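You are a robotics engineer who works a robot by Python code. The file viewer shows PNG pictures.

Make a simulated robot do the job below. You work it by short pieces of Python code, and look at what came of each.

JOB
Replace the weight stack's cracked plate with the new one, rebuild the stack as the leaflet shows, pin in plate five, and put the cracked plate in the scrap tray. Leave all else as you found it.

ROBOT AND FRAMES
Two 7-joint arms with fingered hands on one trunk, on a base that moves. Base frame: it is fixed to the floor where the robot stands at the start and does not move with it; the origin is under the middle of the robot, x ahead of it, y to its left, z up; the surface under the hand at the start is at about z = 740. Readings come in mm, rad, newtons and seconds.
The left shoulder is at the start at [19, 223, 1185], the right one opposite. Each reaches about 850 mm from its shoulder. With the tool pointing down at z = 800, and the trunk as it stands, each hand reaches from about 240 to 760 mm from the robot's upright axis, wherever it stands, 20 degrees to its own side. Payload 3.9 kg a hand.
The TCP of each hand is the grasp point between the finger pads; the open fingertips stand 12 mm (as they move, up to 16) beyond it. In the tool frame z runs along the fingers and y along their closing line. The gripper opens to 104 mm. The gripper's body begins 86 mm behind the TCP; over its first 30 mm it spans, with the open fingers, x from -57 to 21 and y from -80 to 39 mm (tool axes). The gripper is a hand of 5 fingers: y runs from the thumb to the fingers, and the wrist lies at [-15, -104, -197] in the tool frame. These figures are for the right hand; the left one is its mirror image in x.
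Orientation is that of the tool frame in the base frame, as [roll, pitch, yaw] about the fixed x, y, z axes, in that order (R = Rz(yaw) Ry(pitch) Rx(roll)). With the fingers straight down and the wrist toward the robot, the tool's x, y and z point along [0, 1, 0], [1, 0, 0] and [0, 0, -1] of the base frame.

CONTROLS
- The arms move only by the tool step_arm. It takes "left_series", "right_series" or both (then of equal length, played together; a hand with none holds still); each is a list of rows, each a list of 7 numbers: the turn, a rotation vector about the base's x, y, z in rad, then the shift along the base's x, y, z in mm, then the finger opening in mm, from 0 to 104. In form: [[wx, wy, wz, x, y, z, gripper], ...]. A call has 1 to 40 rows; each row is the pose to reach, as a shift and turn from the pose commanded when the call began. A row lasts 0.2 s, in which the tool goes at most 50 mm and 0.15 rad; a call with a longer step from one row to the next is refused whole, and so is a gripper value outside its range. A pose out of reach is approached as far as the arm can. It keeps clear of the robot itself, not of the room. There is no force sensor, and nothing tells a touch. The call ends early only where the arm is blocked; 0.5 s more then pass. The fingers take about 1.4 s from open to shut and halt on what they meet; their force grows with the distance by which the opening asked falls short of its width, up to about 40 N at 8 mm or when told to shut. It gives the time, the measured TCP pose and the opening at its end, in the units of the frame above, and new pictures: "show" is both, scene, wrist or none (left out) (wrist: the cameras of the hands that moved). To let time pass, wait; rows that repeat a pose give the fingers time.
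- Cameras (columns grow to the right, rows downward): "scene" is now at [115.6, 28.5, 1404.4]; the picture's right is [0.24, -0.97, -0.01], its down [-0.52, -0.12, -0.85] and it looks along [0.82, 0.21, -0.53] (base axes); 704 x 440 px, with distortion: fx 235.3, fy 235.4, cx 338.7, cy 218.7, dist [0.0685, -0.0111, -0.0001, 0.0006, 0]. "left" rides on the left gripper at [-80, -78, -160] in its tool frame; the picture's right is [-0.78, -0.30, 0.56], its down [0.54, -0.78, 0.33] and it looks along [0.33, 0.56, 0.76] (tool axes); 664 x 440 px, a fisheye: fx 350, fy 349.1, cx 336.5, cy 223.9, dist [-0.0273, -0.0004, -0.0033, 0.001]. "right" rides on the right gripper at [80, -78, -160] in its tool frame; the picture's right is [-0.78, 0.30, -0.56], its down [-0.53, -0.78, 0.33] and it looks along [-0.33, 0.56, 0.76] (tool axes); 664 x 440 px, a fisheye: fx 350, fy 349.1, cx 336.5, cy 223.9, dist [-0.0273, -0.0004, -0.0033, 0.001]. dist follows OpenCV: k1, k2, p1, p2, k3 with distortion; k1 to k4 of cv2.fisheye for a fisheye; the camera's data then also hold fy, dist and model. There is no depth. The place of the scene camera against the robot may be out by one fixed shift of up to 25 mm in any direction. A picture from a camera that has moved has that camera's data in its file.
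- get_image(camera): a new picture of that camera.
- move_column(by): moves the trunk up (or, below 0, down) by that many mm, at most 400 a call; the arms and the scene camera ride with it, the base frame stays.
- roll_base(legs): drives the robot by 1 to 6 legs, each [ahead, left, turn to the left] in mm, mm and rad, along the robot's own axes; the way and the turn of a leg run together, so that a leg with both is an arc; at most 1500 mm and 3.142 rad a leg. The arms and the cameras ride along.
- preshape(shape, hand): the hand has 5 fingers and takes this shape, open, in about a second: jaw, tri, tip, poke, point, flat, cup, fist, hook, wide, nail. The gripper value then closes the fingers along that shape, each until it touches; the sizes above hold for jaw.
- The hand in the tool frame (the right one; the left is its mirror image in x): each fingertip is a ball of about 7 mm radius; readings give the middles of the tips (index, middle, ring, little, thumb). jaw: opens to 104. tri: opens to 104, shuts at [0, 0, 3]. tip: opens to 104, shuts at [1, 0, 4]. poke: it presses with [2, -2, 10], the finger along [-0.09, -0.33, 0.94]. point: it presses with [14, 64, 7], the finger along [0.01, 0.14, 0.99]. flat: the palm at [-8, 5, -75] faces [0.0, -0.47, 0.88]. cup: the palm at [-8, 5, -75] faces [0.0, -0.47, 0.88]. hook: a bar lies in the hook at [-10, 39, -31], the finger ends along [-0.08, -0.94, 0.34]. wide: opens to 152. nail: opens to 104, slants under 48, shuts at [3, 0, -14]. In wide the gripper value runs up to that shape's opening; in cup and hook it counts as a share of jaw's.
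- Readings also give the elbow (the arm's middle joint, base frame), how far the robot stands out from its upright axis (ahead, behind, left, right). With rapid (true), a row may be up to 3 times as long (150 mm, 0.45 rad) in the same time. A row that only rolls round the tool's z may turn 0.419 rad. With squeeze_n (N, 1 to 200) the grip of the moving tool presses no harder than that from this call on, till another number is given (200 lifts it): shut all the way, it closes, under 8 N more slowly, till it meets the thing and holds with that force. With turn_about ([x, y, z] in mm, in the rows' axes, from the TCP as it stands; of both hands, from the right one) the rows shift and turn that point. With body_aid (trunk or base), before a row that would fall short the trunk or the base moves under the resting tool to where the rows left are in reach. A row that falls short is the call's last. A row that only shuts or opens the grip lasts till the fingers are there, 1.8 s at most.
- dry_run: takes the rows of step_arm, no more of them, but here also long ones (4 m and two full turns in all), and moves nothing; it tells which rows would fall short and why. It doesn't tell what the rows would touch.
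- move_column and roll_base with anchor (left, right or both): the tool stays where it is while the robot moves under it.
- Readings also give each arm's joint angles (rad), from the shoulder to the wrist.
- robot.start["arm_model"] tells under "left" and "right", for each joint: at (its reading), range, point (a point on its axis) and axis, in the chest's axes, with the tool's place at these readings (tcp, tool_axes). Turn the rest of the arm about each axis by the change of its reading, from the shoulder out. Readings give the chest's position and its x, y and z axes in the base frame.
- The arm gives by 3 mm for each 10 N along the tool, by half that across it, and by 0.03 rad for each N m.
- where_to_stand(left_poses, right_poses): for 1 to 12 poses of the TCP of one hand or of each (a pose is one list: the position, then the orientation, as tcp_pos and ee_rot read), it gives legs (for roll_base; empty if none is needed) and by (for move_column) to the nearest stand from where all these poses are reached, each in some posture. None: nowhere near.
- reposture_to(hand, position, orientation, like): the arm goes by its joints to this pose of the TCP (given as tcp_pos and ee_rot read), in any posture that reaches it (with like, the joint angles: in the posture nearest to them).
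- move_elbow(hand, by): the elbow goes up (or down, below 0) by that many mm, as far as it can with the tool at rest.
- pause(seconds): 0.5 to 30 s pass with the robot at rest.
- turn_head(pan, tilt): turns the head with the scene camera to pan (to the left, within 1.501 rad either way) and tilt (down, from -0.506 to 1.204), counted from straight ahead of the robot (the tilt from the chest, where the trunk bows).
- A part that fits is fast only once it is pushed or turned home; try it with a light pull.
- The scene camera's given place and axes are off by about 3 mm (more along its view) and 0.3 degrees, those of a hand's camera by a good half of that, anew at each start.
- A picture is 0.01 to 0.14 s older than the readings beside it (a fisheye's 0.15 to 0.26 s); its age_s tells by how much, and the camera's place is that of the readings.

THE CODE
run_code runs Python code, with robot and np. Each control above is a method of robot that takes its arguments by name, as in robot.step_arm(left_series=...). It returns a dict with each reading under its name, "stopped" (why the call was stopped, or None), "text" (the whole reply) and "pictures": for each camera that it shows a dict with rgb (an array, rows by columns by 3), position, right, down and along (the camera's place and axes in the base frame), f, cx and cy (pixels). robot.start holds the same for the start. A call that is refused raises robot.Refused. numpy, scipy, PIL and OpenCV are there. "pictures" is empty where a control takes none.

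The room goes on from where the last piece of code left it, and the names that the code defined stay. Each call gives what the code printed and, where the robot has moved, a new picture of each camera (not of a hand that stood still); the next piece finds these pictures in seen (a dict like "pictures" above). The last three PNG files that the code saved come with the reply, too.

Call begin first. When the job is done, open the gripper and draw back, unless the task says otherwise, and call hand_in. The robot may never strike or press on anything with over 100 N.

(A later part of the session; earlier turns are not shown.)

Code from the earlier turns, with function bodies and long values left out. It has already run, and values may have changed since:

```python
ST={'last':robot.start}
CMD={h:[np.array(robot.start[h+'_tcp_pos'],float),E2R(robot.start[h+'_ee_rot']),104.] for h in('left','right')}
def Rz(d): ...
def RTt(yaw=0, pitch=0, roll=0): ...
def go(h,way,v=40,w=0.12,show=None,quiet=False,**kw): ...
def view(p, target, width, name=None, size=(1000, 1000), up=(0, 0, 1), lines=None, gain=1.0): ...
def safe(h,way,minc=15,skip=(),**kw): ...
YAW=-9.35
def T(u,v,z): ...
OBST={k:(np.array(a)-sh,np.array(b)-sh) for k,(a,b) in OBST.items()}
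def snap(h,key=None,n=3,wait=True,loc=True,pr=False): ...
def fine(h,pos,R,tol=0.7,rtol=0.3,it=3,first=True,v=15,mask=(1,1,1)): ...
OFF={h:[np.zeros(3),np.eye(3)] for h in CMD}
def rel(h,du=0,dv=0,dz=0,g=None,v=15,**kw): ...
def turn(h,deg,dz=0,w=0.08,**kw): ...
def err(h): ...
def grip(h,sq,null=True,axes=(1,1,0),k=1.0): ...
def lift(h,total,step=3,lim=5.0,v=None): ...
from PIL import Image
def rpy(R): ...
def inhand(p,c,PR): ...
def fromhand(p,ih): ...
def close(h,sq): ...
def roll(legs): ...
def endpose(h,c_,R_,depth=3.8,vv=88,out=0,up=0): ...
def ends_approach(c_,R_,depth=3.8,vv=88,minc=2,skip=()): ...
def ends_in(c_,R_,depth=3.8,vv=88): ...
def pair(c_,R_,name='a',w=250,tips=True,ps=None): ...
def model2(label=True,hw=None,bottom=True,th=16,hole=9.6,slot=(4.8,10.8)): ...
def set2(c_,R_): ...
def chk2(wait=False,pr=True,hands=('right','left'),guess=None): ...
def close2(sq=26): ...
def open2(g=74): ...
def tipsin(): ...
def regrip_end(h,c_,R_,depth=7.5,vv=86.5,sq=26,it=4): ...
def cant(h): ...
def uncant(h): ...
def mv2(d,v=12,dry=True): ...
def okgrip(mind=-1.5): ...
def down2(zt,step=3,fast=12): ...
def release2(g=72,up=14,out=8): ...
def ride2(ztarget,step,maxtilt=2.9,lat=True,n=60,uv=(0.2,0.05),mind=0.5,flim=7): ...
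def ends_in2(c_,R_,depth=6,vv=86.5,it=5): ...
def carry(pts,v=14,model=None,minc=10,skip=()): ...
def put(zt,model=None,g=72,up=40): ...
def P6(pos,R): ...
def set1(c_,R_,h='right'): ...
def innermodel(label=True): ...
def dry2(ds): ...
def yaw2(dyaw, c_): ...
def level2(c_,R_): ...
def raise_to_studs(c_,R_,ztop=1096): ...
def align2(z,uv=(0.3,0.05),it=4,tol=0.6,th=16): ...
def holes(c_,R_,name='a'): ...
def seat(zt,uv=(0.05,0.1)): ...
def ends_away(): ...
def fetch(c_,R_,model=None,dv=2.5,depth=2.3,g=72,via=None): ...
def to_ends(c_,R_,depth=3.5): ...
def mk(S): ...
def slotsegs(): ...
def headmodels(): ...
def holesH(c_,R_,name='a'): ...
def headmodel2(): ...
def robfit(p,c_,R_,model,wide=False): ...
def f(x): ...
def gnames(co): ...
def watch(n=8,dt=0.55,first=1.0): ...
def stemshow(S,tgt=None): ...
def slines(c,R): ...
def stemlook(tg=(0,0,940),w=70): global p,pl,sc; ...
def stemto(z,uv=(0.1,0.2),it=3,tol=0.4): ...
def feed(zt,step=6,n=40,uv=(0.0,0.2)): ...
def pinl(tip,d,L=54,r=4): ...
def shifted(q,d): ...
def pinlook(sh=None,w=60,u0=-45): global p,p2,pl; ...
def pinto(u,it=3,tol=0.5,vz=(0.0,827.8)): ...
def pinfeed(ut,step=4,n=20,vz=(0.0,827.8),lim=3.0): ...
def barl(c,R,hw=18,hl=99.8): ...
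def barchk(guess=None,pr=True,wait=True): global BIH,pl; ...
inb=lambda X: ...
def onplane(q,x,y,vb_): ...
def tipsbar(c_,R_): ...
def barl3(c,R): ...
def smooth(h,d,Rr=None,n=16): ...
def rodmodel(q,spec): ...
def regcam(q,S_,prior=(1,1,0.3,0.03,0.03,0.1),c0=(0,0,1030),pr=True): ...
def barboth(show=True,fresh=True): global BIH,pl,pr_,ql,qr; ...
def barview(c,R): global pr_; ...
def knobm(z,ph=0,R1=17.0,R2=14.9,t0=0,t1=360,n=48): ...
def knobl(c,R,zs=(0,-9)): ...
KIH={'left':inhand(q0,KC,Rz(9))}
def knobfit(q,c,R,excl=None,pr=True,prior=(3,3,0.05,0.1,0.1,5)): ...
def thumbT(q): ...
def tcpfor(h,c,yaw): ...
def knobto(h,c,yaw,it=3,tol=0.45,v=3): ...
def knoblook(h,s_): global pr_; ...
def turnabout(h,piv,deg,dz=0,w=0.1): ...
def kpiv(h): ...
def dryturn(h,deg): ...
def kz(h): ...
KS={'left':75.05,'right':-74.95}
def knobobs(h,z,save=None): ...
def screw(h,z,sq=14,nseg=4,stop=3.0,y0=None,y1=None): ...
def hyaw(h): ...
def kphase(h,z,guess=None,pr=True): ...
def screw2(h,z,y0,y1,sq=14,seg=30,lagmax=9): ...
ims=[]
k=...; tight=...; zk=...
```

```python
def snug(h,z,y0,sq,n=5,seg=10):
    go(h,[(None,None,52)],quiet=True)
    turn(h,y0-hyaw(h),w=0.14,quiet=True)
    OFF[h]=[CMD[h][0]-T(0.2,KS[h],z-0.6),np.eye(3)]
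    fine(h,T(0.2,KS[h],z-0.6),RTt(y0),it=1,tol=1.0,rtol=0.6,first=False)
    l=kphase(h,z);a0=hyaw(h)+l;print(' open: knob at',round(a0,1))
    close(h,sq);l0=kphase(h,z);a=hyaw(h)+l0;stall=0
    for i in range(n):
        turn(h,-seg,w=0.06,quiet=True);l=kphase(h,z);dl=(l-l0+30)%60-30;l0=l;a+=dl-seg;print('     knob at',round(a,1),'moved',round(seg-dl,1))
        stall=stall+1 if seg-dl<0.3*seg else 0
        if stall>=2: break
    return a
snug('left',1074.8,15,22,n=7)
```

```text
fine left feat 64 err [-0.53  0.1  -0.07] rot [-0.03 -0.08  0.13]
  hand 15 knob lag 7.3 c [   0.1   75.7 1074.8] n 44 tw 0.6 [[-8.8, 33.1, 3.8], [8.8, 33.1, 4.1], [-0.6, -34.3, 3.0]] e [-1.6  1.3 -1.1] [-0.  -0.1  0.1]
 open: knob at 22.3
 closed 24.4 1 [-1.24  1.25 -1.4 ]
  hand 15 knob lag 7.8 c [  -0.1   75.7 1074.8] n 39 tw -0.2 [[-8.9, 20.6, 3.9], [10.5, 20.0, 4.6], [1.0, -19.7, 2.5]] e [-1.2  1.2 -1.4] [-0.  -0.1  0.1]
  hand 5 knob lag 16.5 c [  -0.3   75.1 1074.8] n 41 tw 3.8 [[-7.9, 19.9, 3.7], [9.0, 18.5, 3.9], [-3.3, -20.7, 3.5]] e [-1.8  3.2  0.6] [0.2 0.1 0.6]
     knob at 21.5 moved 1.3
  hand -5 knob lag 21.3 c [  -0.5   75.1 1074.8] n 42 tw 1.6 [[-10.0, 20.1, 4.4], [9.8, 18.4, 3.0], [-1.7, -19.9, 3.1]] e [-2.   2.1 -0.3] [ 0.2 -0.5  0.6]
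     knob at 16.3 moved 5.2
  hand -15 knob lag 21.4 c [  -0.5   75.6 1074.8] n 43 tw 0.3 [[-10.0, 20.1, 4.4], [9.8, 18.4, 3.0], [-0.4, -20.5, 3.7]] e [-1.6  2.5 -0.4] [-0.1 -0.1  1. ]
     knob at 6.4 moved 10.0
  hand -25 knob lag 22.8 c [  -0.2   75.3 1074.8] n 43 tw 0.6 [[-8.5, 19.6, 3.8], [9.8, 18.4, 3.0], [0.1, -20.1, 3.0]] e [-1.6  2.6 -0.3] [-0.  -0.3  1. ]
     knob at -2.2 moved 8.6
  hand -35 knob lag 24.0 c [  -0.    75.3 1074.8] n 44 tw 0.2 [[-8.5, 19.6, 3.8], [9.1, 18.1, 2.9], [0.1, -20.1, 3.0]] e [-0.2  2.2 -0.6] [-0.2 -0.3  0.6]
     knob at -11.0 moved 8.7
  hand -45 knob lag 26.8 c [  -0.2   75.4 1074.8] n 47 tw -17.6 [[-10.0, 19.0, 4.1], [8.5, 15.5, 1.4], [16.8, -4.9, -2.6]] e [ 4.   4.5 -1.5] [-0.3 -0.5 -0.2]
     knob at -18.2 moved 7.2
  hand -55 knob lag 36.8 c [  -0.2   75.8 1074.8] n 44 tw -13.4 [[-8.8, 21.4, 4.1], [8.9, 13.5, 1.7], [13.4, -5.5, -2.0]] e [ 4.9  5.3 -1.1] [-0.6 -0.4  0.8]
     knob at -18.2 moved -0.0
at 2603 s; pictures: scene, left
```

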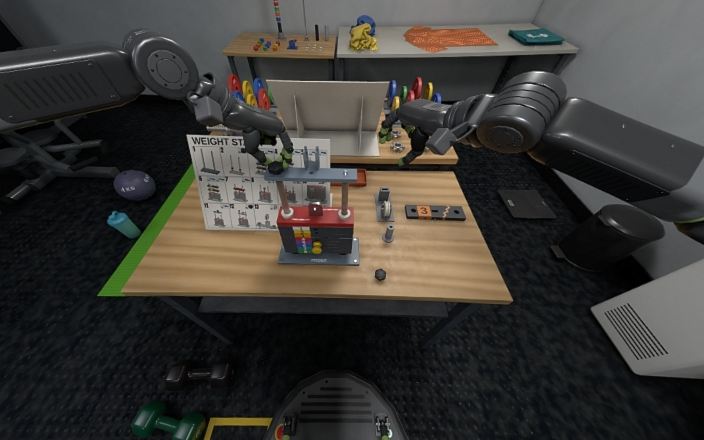

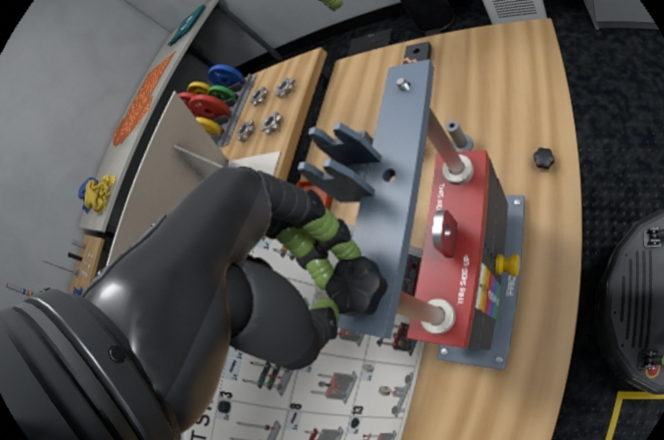

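```python
a=snug('left',1074.6,35,20,n=5)
go('left',[(None,None,52)],quiet=True);kphase('left',1074.6)
```

```text
fine left feat 102 err [-0.07  0.61  1.06] rot [-0.03 -0.    0.17]
 fine left feat 102 err [ 1.05 -0.05  0.21] rot [-0.02  0.01  0.11]
  hand 35 knob lag 7.5 c [   0.3   76.3 1074.6] n 37 tw -0.0 [[-8.2, 32.6, 3.3], [9.1, 33.1, 4.0], [0.5, -33.7, 3.2]] e [-1.   2.1  0.8] [-0.1 -0.2  0.3]
 open: knob at 42.3
 closed 24.3 1 [-0.35  2.12  0.6 ]
  hand 35 knob lag 6.8 c [   0.2   76.1 1074.6] n 35 tw 0.3 [[-9.1, 19.4, 4.8], [9.8, 19.4, 4.2], [0.1, -22.1, 3.0]] e [-0.7  2.3  0.7] [ 0.  -0.2  0.1]
  hand 25 knob lag 16.3 c [   0.4   75.9 1074.6] n 40 tw 3.5 [[-8.8, 18.9, 3.6], [9.4, 18.1, 4.6], [-3.2, -20.9, 3.3]] e [-2.4  2.5  0.7] [ 0.3 -0.   0.4]
     knob at 41.2 moved 0.4
  hand 15 knob lag 25.4 c [  -0.    76.  1074.6] n 37 tw 4.7 [[-8.6, 19.2, 5.5], [9.8, 16.9, 4.3], [-4.1, -20.0, 2.7]] e [-2.6  3.8 -0.8] [ 0.2 -0.1  0.6]
     knob at 40.3 moved 0.9
  hand 15 knob lag 26.8 c [  -0.2   75.9 1074.6] n 43 tw 0.1 [[-7.9, 33.7, 3.9], [9.2, 32.8, 4.1], [0.5, -33.8, 2.5]] e [-1.9  2.9 -0.6] [ 0.3 -0.  -0.2]
at 2618 s; pictures: scene, left
```

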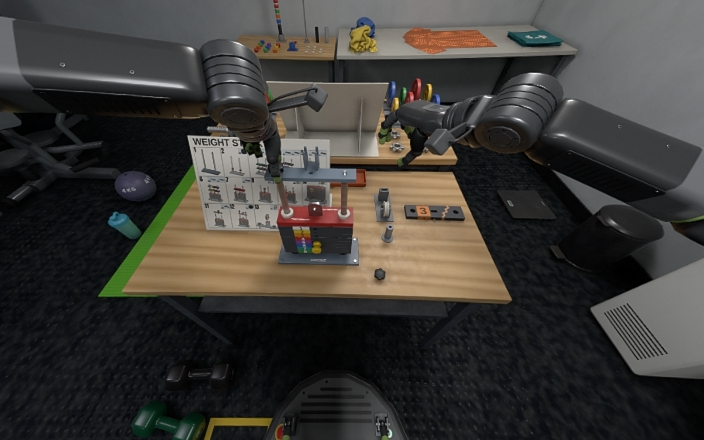

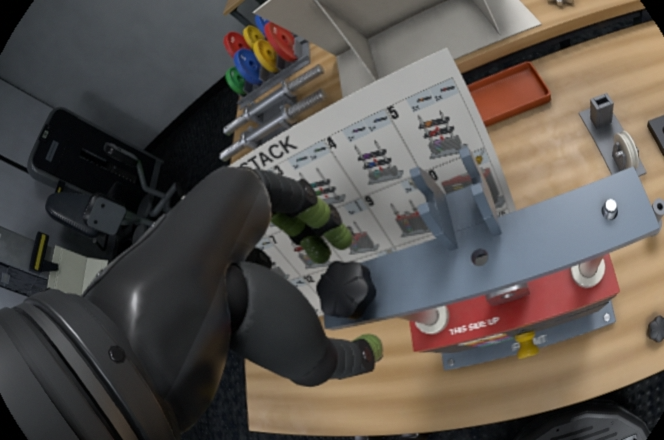

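```python
def snug2(h,z,y0,sq,n=6,seg=7,lagmax=36):
    go(h,[(None,None,52)],quiet=True)
    turn(h,y0-hyaw(h),w=0.14,quiet=True)
    OFF[h]=[CMD[h][0]-T(0.2,KS[h],z-0.6),np.eye(3)]
    fine(h,T(0.2,KS[h],z-0.9),RTt(y0),it=1,tol=1.0,rtol=0.6,first=False)
    close(h,sq);l0=kphase(h,z);a=hyaw(h)+l0;L=l0
    for i in range(n):
        turn(h,-seg,w=0.06,quiet=True);l=kphase(h,z);dl=(l-l0+30)%60-30;l0=l;a+=dl-seg;L+=dl;print('     knob at',round(a,1),'moved',round(seg-dl,1))
        t=np.array(ST['last'][h+'_fingertips'])
        if L>lagmax or abs(t[4,0])>8: break
    go(h,[(None,None,52)],quiet=True);l=kphase(h,z);print(' released: knob at',round(hyaw(h)+l,1),'mod60',round((hyaw(h)+l)%60,1))
snug2('left',1074.6,35,30,n=8)
```

```text
fine left feat 107 err [-0.73 -0.2   0.7 ] rot [0.15 0.3  0.09]
 closed 22.5 1 [-1.71  0.58  0.7 ]
  hand 35 knob lag 8.2 c [   0.3   76.4 1074.6] n 36 tw 0.3 [[-8.1, 20.8, 3.9], [10.1, 19.3, 2.7], [0.7, -19.3, 2.9]] e [-1.7  0.6  0.7] [0.3 0.1 0. ]
  hand 28 knob lag 14.5 c [   0.5   75.9 1074.6] n 39 tw 1.6 [[-8.1, 20.8, 3.9], [8.3, 18.0, 3.3], [-1.5, -19.8, 2.7]] e [-2.9  3.1  0.2] [0.2 0.1 0.5]
     knob at 42.5 moved 0.7
  hand 21 knob lag 20.4 c [   0.2   75.8 1074.6] n 37 tw 4.6 [[-8.1, 20.8, 3.9], [9.8, 18.1, 4.2], [-3.7, -18.9, 3.1]] e [-3.3  3.3 -0. ] [ 0.3 -0.3  0.9]
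     knob at 41.4 moved 1.1
  hand 14 knob lag 25.2 c [   0.1   75.6 1074.6] n 38 tw 4.0 [[-8.1, 20.8, 3.9], [8.6, 18.5, 2.9], [-3.7, -18.9, 3.1]] e [-3.3  3.6 -0.1] [ 0.2 -0.4  1.2]
     knob at 39.2 moved 2.2
  hand 7 knob lag 29.4 c [  -0.3   74.9 1074.6] n 41 tw -11.6 [[-8.6, 12.7, 3.5], [5.3, 12.0, 3.6], [10.0, 12.5, -8.2]] e [ 6.8  7.6 -0. ] [-0.1 -0.6  0.9]
     knob at 36.4 moved 2.8
  hand 7 knob lag 30.4 c [  -0.4   75.3 1074.6] n 46 tw -0.2 [[-8.7, 33.2, 4.0], [8.2, 32.6, 3.5], [0.0, -34.1, 2.4]] e [-2.3  1.1 -0.7] [ 0.1 -0.3  0.2]
 released: knob at 37.4 mod60 37.4
at 2631 s; pictures: scene, left
```

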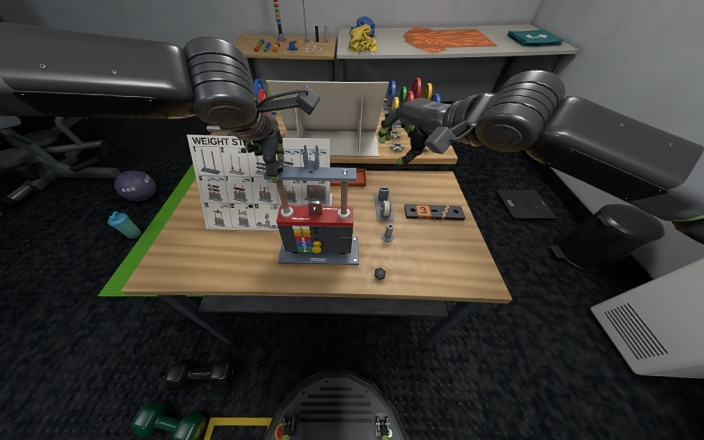

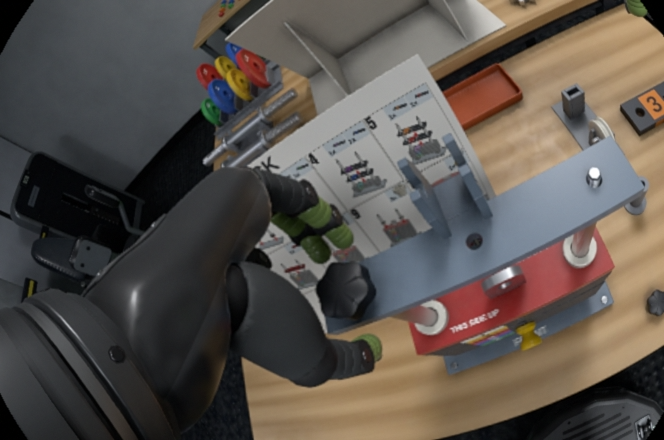

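```python
OBST['knobL']=(np.array([-17.,58,1058]),np.array([17.,92,1078]))
rel('left',dz=42,v=10,quiet=True)
safe('left',[(T(10,150,1120),RTt(-15,10),52),(T(30,175,1095),RTt(-32,26),52)],v=20,minc=10)
OFF['right']=[np.zeros(3),np.eye(3)]
safe('right',[(T(-20,-215,1080),RTt(30,5),56),(T(-83,-200,950),RTt(10),56),(T(-83,-187,825),RTt(0),56)],v=35)
q=snap('right','kr1',pr=True)
best=[]
for ph in (0,15,30,45):
    c,R=knobfit(q,np.array([-83,-187,756.3]),Rz(ph),None,pr=False,prior=(5,5,0.05,0.1,0.1,30));c,R=knobfit(q,c,R,None,pr=False,prior=(5,5,0.05,0.1,0.1,30));r=np.concatenate(ST['efobs'][1]);best.append(((np.abs(r)<0.6).sum(),c,R));print(best[-1][0],c,rpy(R))
_,KC,KR=max(best,key=lambda b:b[0])
view(q,T(*(KC-[0,0,4])),60,'a',size=(700,700),gain=1.8,lines=knobl(KC,KR,(0,-9.5)))
```

```text
min clear 29 at [   2.06   85.19 1116.59]
clear {'rodL': (45, 4), 'knobL': (29, 4), 'xbar': (48, 4), 'fork': (57, 0)}
every row is in reach
left t 2634.9 T [  28.1   178.99 1092.7 ] err [-1.9   3.99 -2.3 ] rot [-0.04 -0.17  0.05] g 52.9 q [ 1.9   1.19 -1.9   1.91  1.39 -0.4   0.3 ]
min clear 57 at [ -83. -187.  825.]
clear {'knobR': (57, 0)}
every row is in reach
right t 2638.0 T [ -79.52 -184.83  827.1 ] err [3.48 2.17 2.1 ] rot [ 0.17 -0.09 -0.09] g 54.9 q [ 1.03  0.74 -1.57  2.04  0.38 -1.33  1.49]
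 snap right feat 0 cam [ -80.38 -185.38  827.46] read [ -79.64 -184.75  827.1 ] cmd [ -83. -187.  825.]
62 [ -82.73 -186.47  756.33] [-0.03 -0.   18.4 ]
62 [ -82.73 -186.47  756.32] [-0.03 -0.   18.4 ]
62 [ -82.73 -186.47  756.32] [-0.03 -0.01 18.41]
60 [ -82.72 -186.47  756.32] [-0.02 -0.01 18.49]
at 2639 s; pictures: scene, right, left, a.png
```

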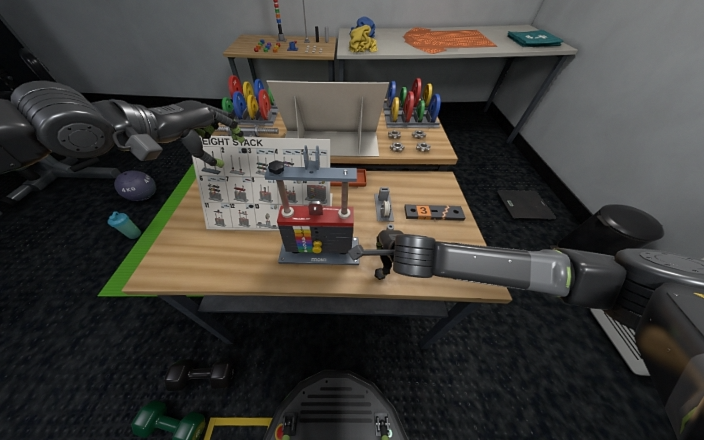

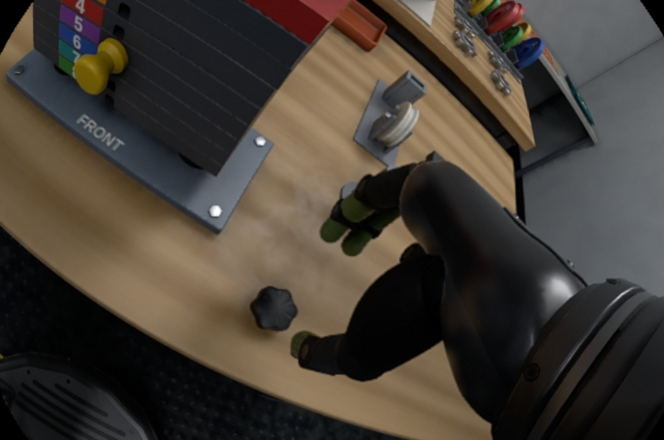

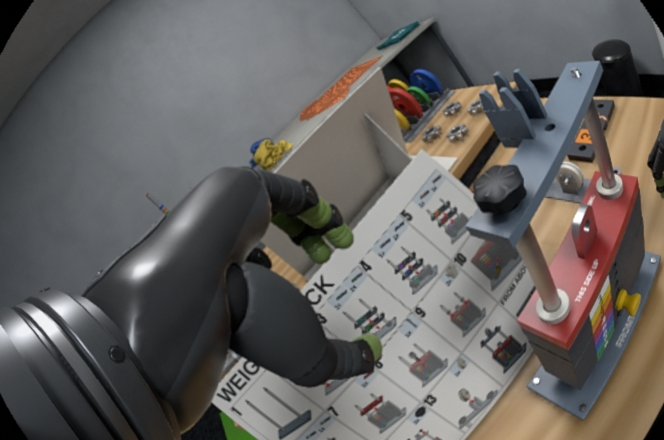

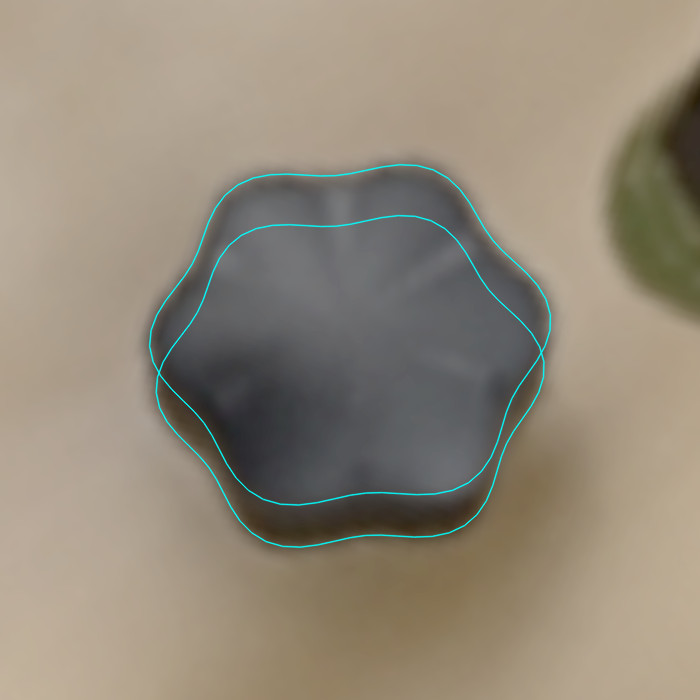

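```python
Rk=RTt(18.4)
fine('right',T(KC[0],KC[1],785),Rk,v=15,it=1)
go('right',[(None,None,52)],quiet=True)
q=snap('right',n=1);KC,KR=knobfit(q,KC,KR,[thumbT(q)])
fine('right',T(KC[0],KC[1],755.6),Rk,v=8,it=3,tol=0.6)
q=snap('right',n=1,pr=True);KC,KR=knobfit(q,KC,KR,[thumbT(q)])
grip('right',14)
q0=snap('right','kr2',pr=True);c0,R0k=knobfit(q0,KC+[-1,0,0],KR,[thumbT(q0)]);KIH['right']=inhand(q0,c0,R0k);print(KIH['right'][0])
lift('right',24,step=8)
q1=snap('right','kr3',pr=True);print(q1['tips'][[0,1,4]].tolist())
c1,R1=knobfit(q1,*fromhand(q1,KIH['right']),[thumbT(q1)]);KIH['right']=inhand(q1,c1,R1);print(KIH['right'][0])
Image.fromarray(np.hstack([view(q_,q_['ep']-[0,0,4],60,size=(800,800),gain=1.8,lines=knobl(*fromhand(q_,KIH['right']),zs=(0,-9.5)))['out'] for q_ in (q0,q1)])).save('a.png')
```

```text
fine right feat 0 err [1.6  0.22 0.77] rot [ 0.32  0.19 -0.08]
 fine right feat 0 err [-0.28 -1.33  0.52] rot [-0.2   0.22 -0.12]
 fit n 47 mad 0.12 c [ -83.66 -186.17  756.33] rpy [-0.03 -0.01 18.13]
 fine right feat 0 err [-0.   -0.39  0.05] rot [-0.24  0.25 -0.12]
 snap right feat 0 cam [ -83.83 -186.33  756.58] read [ -83.54 -185.69  754.3 ] cmd [ -85.02 -186.36  754.94]
 fit n 44 mad 0.27 c [ -82.27 -186.21  756.35] rpy [-0.08 -0.04 18.3 ]
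grip 25.2 defl [-0.02  0.1  -0.1 ] [0.11 0.04 0.  ] [[8.1, 19.3, 3.8], [-9.7, 18.8, 3.4], [-24.4, -7.0, -64.6], [-35.8, -7.4, -69.2], [-0.3, -23.7, 3.2]]
 snap right feat 0 cam [ -83.85 -186.34  756.56] read [ -83.63 -185.71  754.2 ] cmd [ -85.02 -186.36  754.94]
 fit n 45 mad 0.26 c [ -83.16 -187.22  756.37] rpy [-0.13 -0.06 20.48]
[ 0.38 -1.06 -0.19]
[[-1.0, 0.2, -0.2], [-0.4, -0.2, 0.5], [1.3, -0.1, 1.1]]
 snap right feat 0 cam [ -83.93 -186.22  779.31] read [ -82.27 -185.99  779.1 ] cmd [ -85.02 -186.36  778.94]
[[8.7, 18.3, 4.0], [-9.7, 18.8, 3.4], [-0.3, -23.7, 3.2]]
 fit n 42 mad 0.15 c [ -83.53 -187.43  779.13] rpy [-0.08 -0.06 20.12]
[-0.   -1.28 -0.18]
at 2651 s; pictures: scene, right, a.png
```

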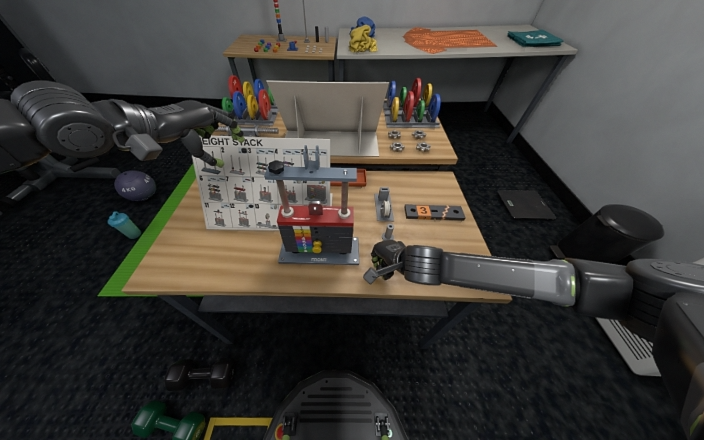

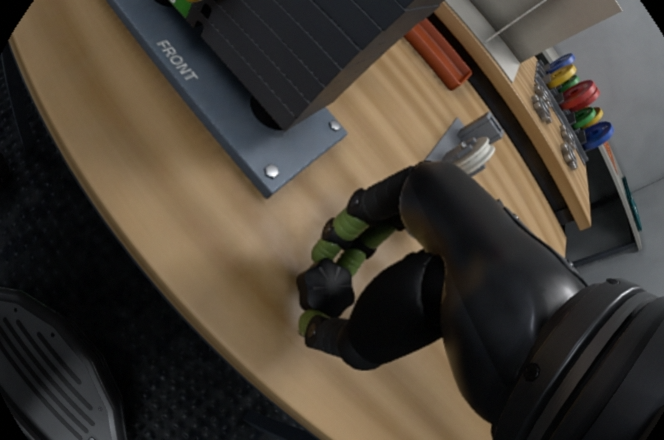

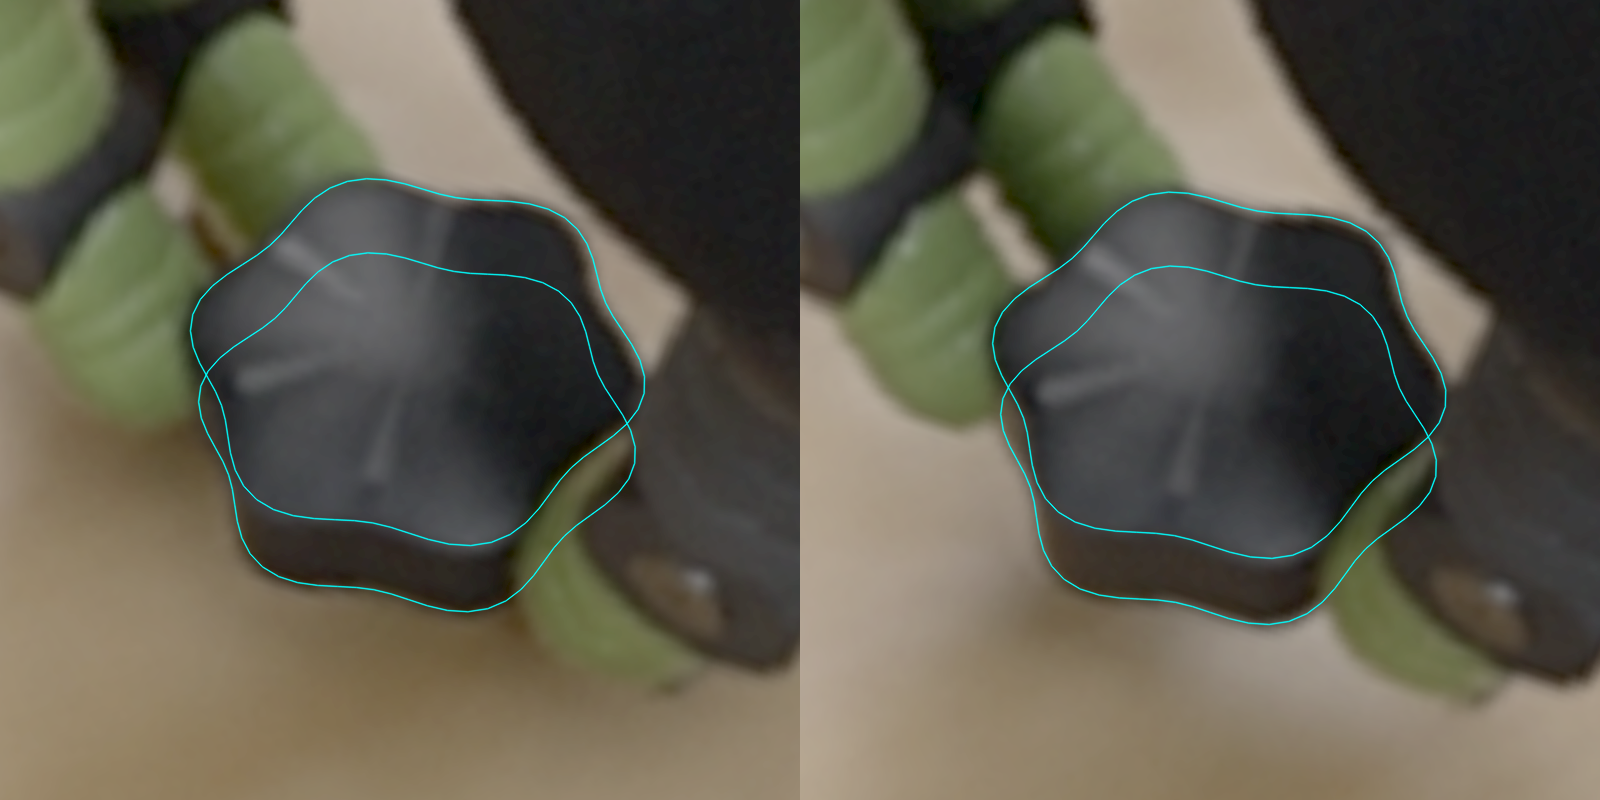

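```python
OBST.pop('knobR')
safe('right',[(T(-83,-200,1000),Rk),(T(-40,-160,1105),RTt(25)),(tcpfor('right',(0.2,-74.95,1100),30),RTt(30))],v=30,minc=10)
q=knobto('right',(0.2,-74.95,1086.5),30)
c1,R1=knoblook('right',-74.95)
print(dryturn('right',120))
```

```text
min clear 23 at [  -0.44  -73.84 1100.18]
clear {'rodR': (23, 1), 'xbar': (30, 0), 'fork': (38, 7)}
every row is in reach
right t 2655.9 T [   1.84  -73.33 1100.1 ] err [ 2.28  0.51 -0.08] rot [-0.06  0.33 -0.07] g 24.0 q [ 1.68  0.49 -1.39  1.73  1.25 -1.31  0.77]
 knob [   2.81  -73.01 1100.87] rot [ 0.04 -0.37  0.02] nf 97
 knob [  -0.42  -75.42 1088.92] rot [ 0.04  0.14 -0.03] nf 93
 knob [  -0.31  -75.25 1086.52] rot [ 0.02  0.11 -0.05] nf 92
 knob [  -0.06  -74.16 1086.53] rot [ 0.04  0.1  -0.03] nf 93
 fit n 43 mad 0.22 c [   0.16  -73.93 1086.54] rpy [-0.08 -0.49 32.51]
 pred [  -0.14  -74.1  1086.52] fit [   0.16  -73.93 1086.54] e [1.66 1.81 0.4 ] nf 93 94
every row is in reach
True
at 2662 s; pictures: scene, right, a.png
```

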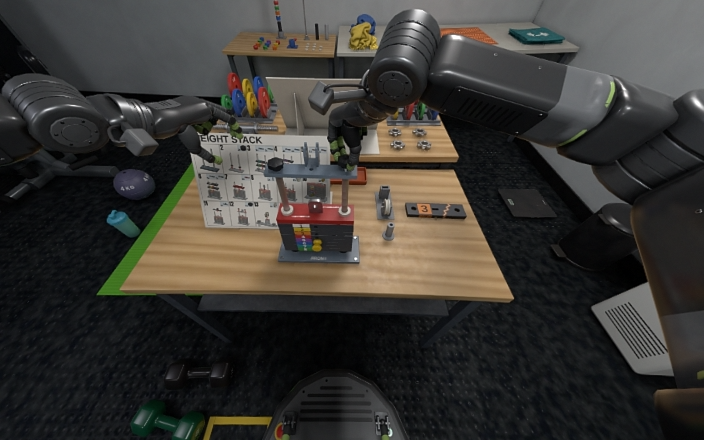

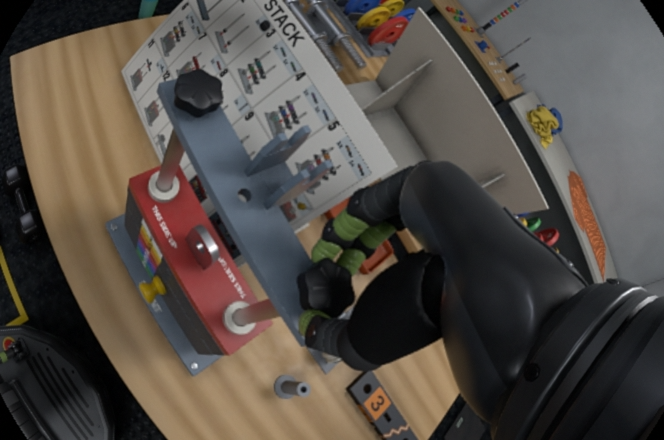

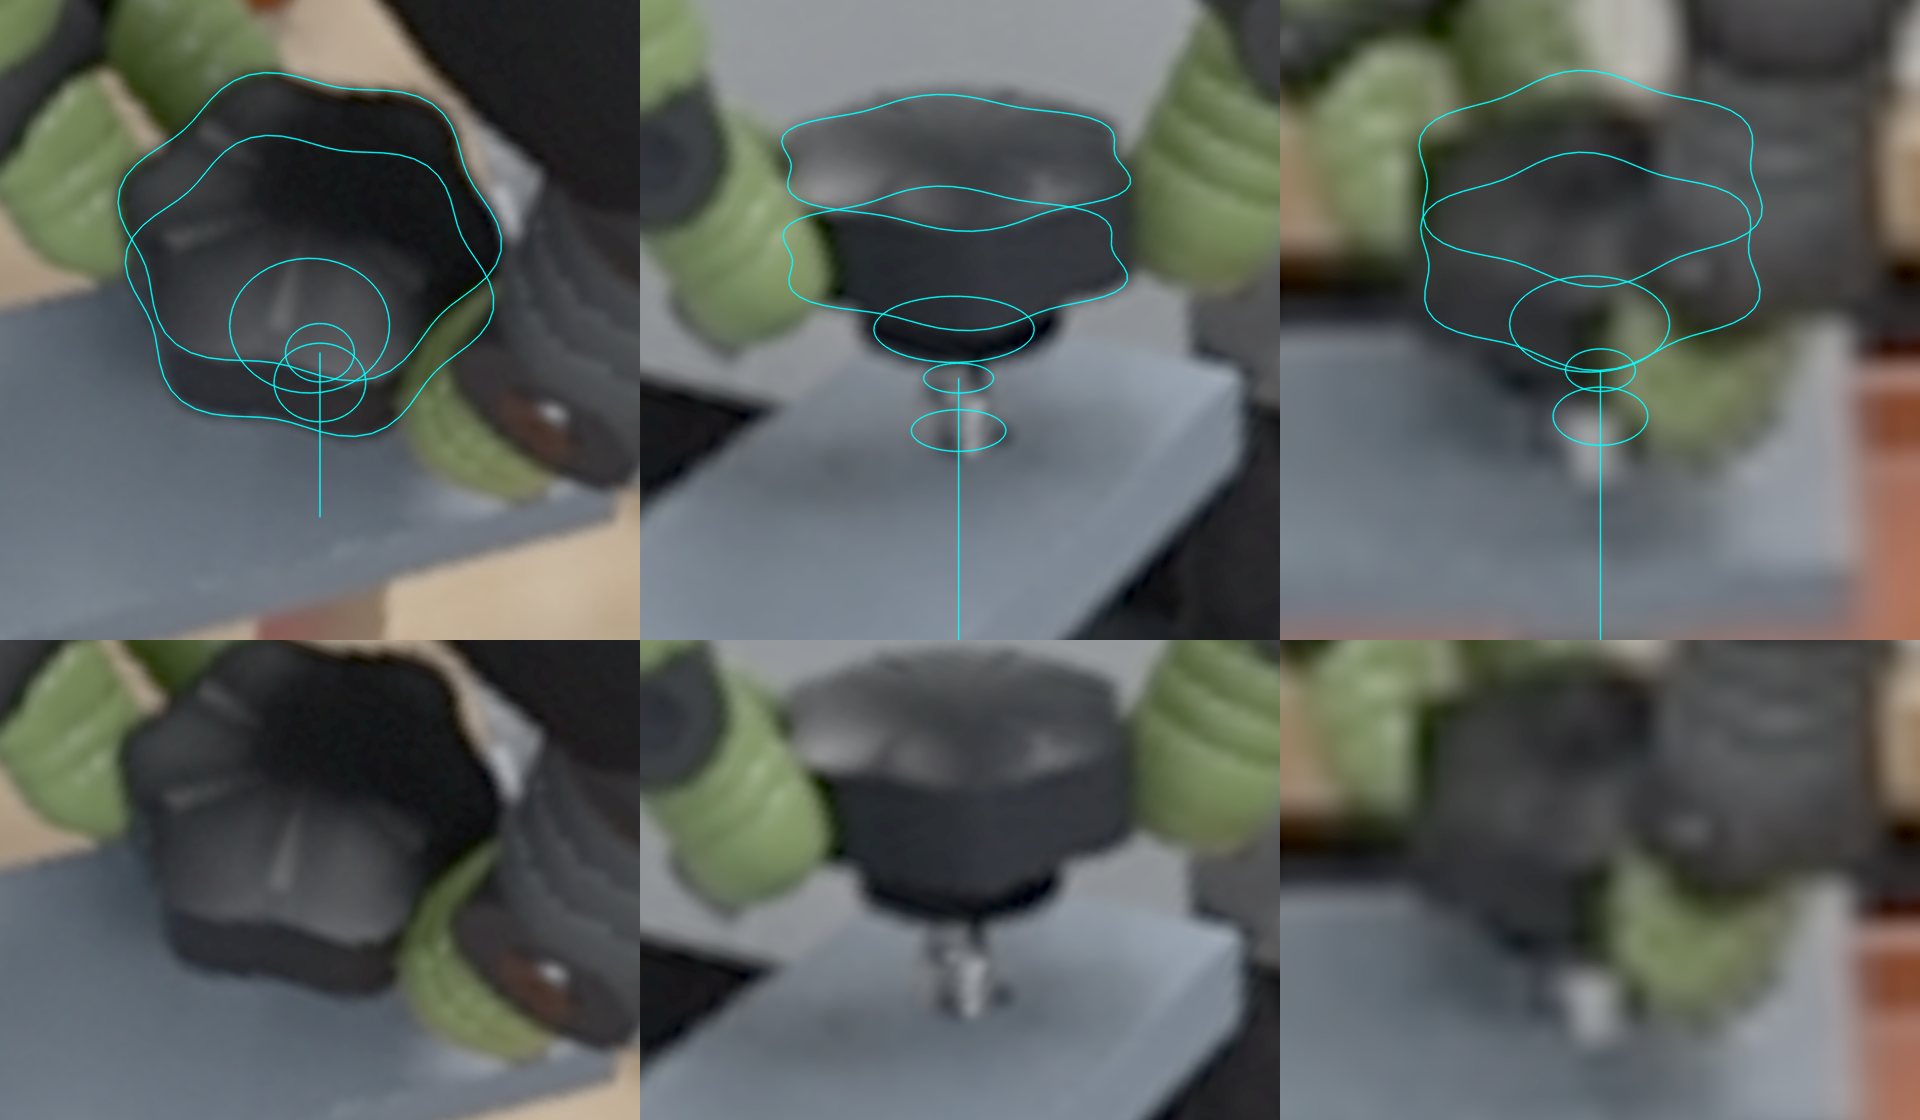

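```python
KIH['right']=inhand(ST['snapright'],c1,R1)
turnabout('right',kpiv('right'),90)
q=knobto('right',(0.2,-74.95,1084),120,it=4,tol=0.4,v=2)
c1,R1=knoblook('right',-74.95)
```

```text
knob [   0.42  -74.3  1085.85] rot [ 0.12 -0.45  0.11] nf 20
 knob [   0.39  -74.98 1084.53] rot [ 0.2  -0.01  0.12] nf 20
 fit n 45 mad 0.23 c [   0.59  -75.12 1084.69] rpy [  0.13  -0.31 122.5 ]
 pred [   0.3   -74.91 1084.66] fit [   0.59  -75.12 1084.69] e [1.71 0.17 0.57] nf 20 94
at 2668 s; pictures: scene, right, a.png
```

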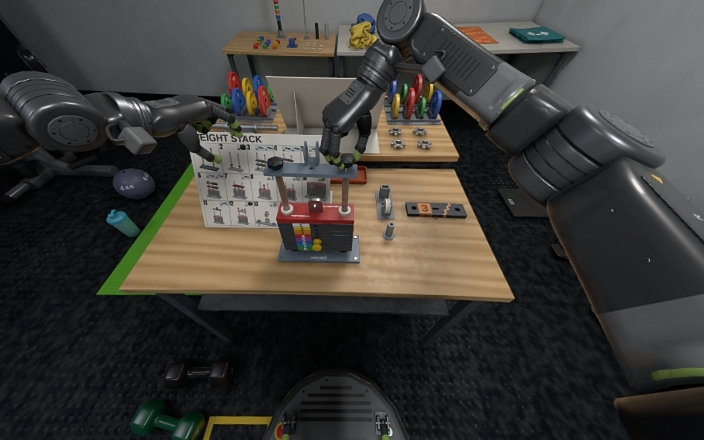

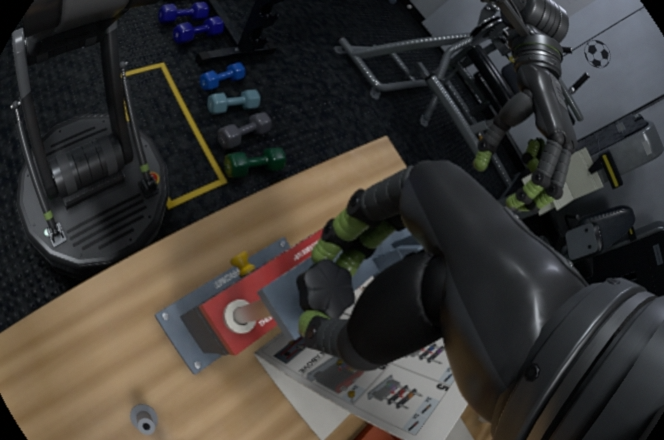

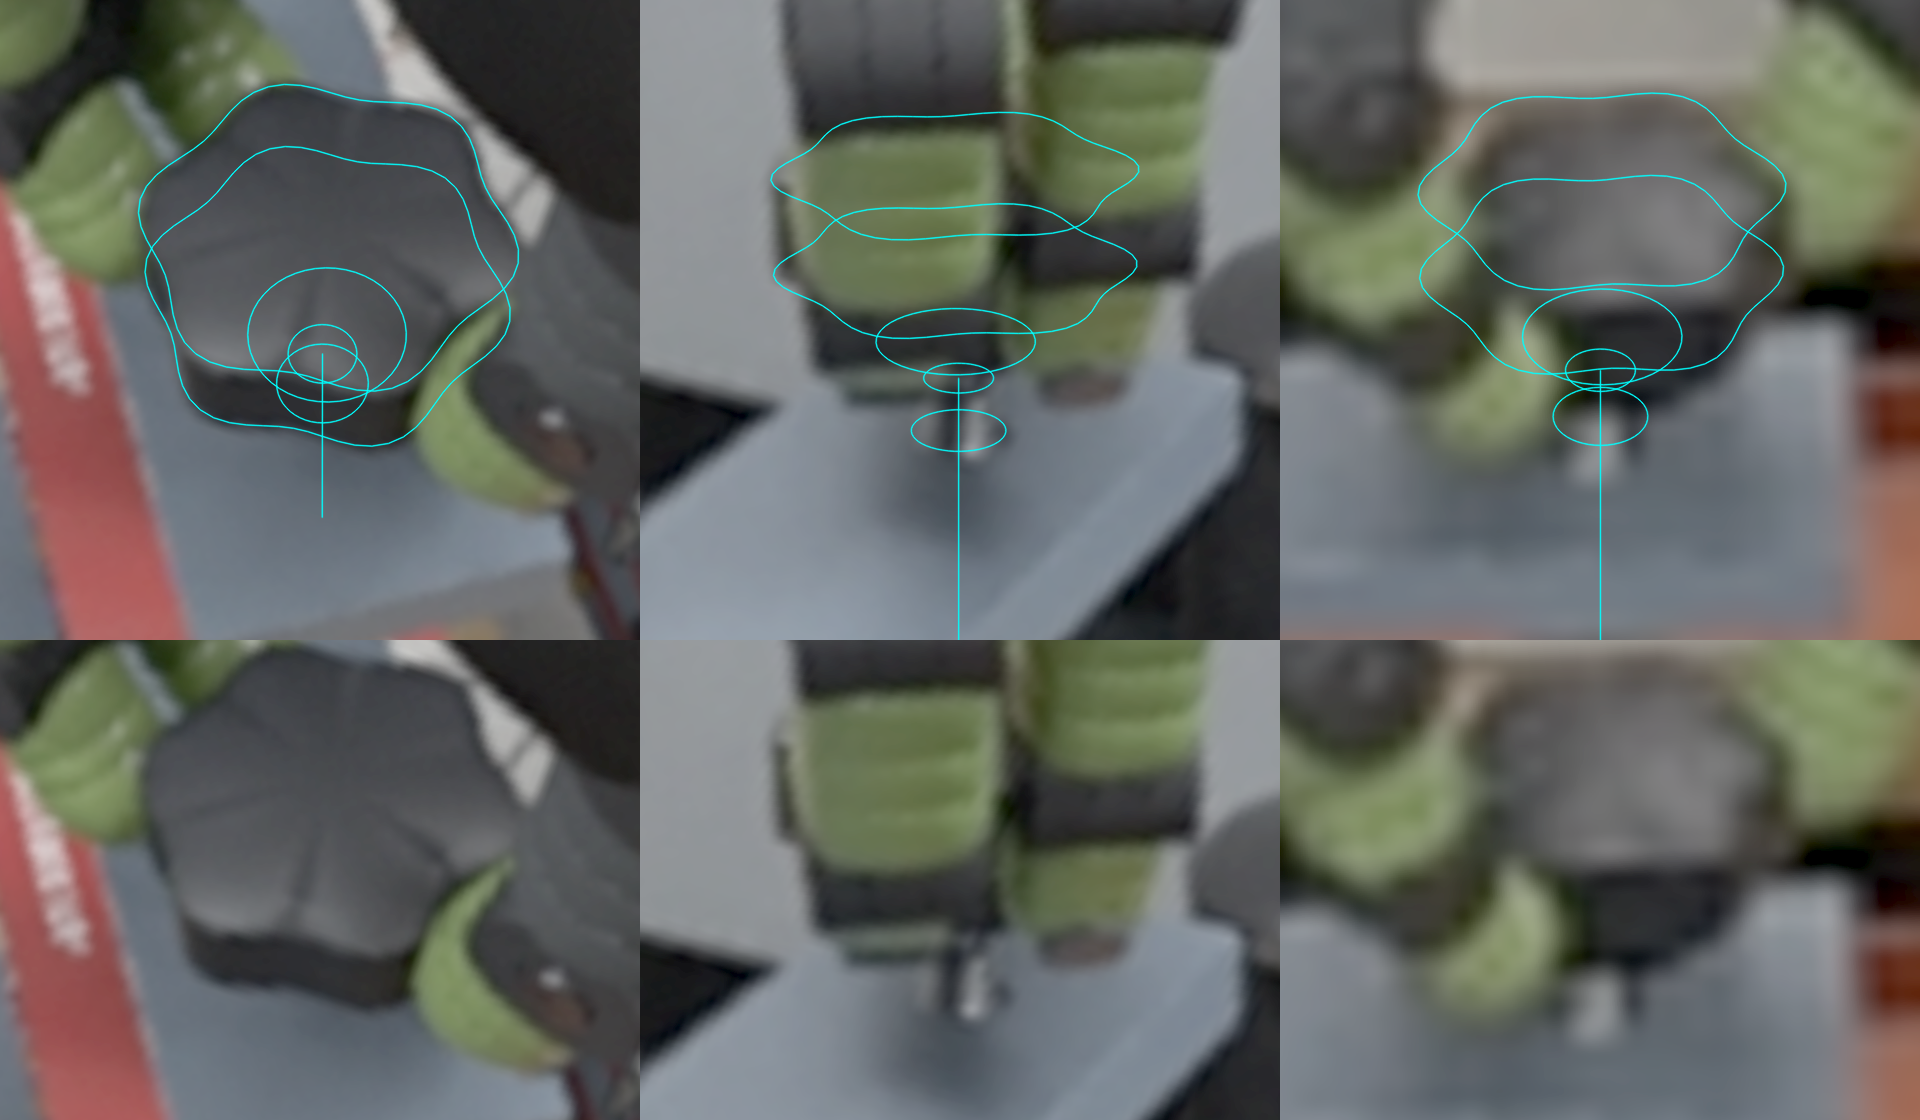

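```python
KIH['right']=inhand(ST['snapright'],c1,R1)
rel('right',-0.2,0.4,-2.5,v=1.5,quiet=True);ck=kz('right')
for i in range(4):
    rel('right',dz=-1.7,v=1.5,quiet=True);ck=kz('right')
    if err('right')[0][2]>2.8: break
if dryturn('right',-150):
    turnabout('right',kpiv('right'),-75,dz=0.2);kz('right')
    turnabout('right',kpiv('right'),-75,dz=-0.2);k0=kz('right');im0=knobobs('right',0)
    rel('right',dz=6,v=2,quiet=True);k1=kz('right');im1=knobobs('right',0)
    Image.fromarray(np.hstack([im0,im1])).save('a.png')
```

```text
knob [   1.1  -75.7 1082.6] e [ 1.   0.  -0.1] [-0.3  0.1 -0.2] [[8.7, 18.3, 4.0], [-9.7, 18.8, 3.4], [-0.3, -23.7, 3.2]] nf 20
  knob [   0.6  -74.1 1080.6] e [1.9 0.8 0.5] [-0.3  0.1 -0.2] [[8.3, 18.0, 3.6], [-7.7, 19.6, 4.3], [0.2, -21.3, 2.8]] nf 20
  knob [   0.6  -74.1 1079.2] e [0.  0.3 0.8] [-0.3 -0.  -0.2] [[8.3, 18.0, 3.6], [-7.7, 19.6, 4.3], [0.2, -21.3, 2.8]] nf 20
  knob [   0.5  -74.1 1079.2] e [0.  0.3 2.4] [-0.3 -0.  -0.2] [[8.3, 18.0, 3.6], [-7.7, 19.6, 4.3], [0.2, -21.3, 2.8]] nf 20
  knob [  -0.   -74.3 1079.2] e [0.2 1.6 3.5] [-0.3 -0.  -0.3] [[8.3, 18.0, 3.6], [-7.7, 19.6, 4.3], [0.2, -21.3, 2.8]] nf 19
every row is in reach
  knob [   0.9  -74.7 1079. ] e [2.  1.  2.6] [ 0.1 -0.1 -0.3] [[8.7, 17.0, 4.2], [-9.0, 17.8, 3.5], [1.0, -22.8, 2.9]] nf 78
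  knob [   0.4  -74.6 1078.6] e [ 1.5 -0.7  2.9] [ 0.2 -0.1 -0.2] [[8.4, 16.4, 3.2], [-8.6, 18.8, 5.0], [1.0, -22.8, 2.9]] nf 62
  knob [  -0.1  -73.8 1079.9] e [ 1.5  0.9 -2.4] [ 0.1 -0.1  0. ] [[9.4, 18.4, 3.9], [-8.6, 18.8, 5.0], [0.2, -22.1, 2.9]] nf 63
at 2683 s; pictures: scene, right, a.png
```

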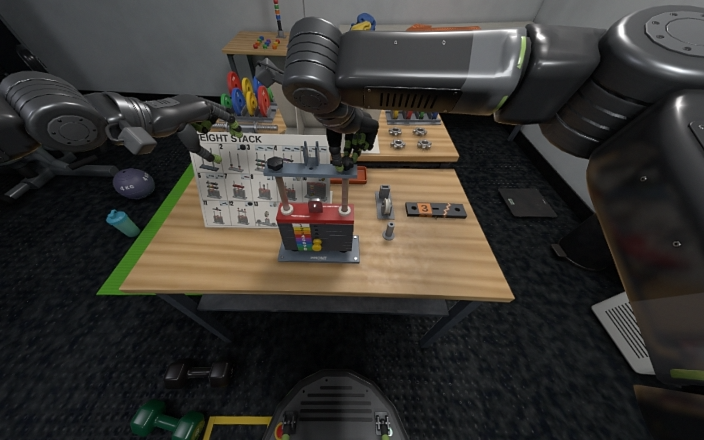

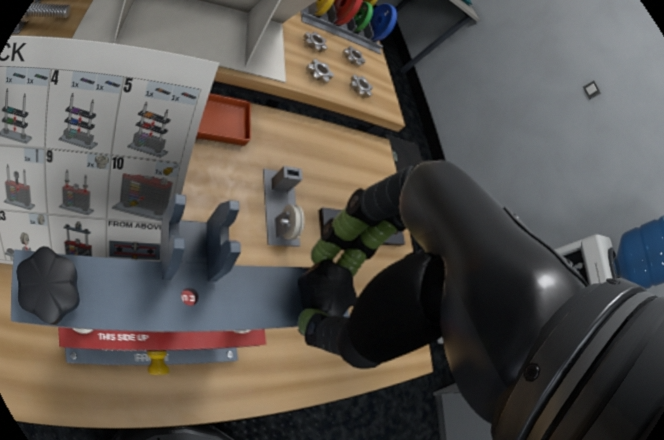

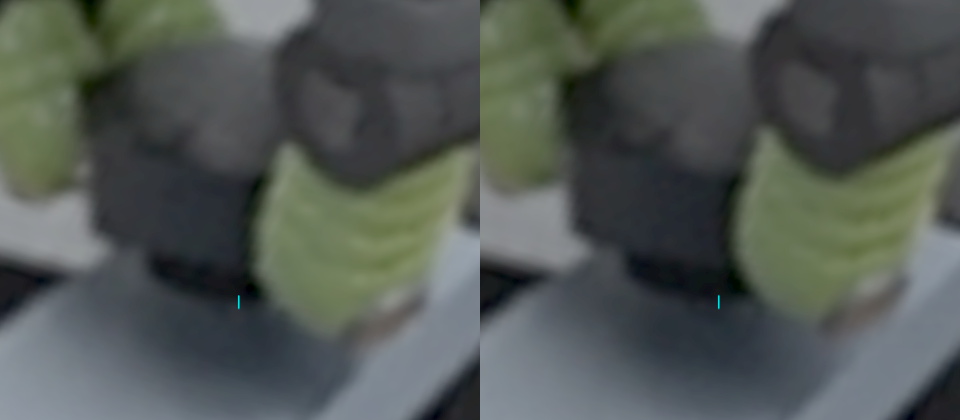

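```python
rel('right',dz=-3,v=2,quiet=True)
zk=1079.4;ims=[]
for k in range(4):
    tight,zk,lag,im=screw2('right',zk,150,-30,seg=60,lagmax=10);ims.append(im)
    if tight: break
print(k,tight,zk)
go('right',[(None,None,52)],quiet=True);im=knobobs('right',0)
Image.fromarray(np.hstack([ims[0],ims[-1],im0,im])).save('a.png')
```

```text
fine right feat 0 err [1.89 1.2  1.55] rot [ 0.21 -0.13 -0.01]
 fine right feat 0 err [ 0.15 -0.91 -1.51] rot [-0.38 -0.09  0.01]
 closed 26.2 1 [ 1.13  0.28 -0.8 ]
  hand 150 knob lag -9.4 c [   0.5  -73.5 1079.4] n 6 tw -0.6 [[7.6, 19.7, 4.4], [-8.8, 19.8, 4.2], [0.0, -20.9, 3.1]] e [ 1.   0.2 -0.8] [-0.4 -0.  -0. ]
  hand 90 knob lag 8.5 c [   0.1  -74.7 1079.2] n 43 tw 0.1 [[9.0, 18.2, 4.9], [-9.2, 19.2, 3.4], [-0.2, -21.6, 3.3]] e [ 1.   1.4 -0.1] [-0.2  0.3 -0.2]
0 True 1079.1916666666668
at 2700 s; pictures: scene, right, a.png
```

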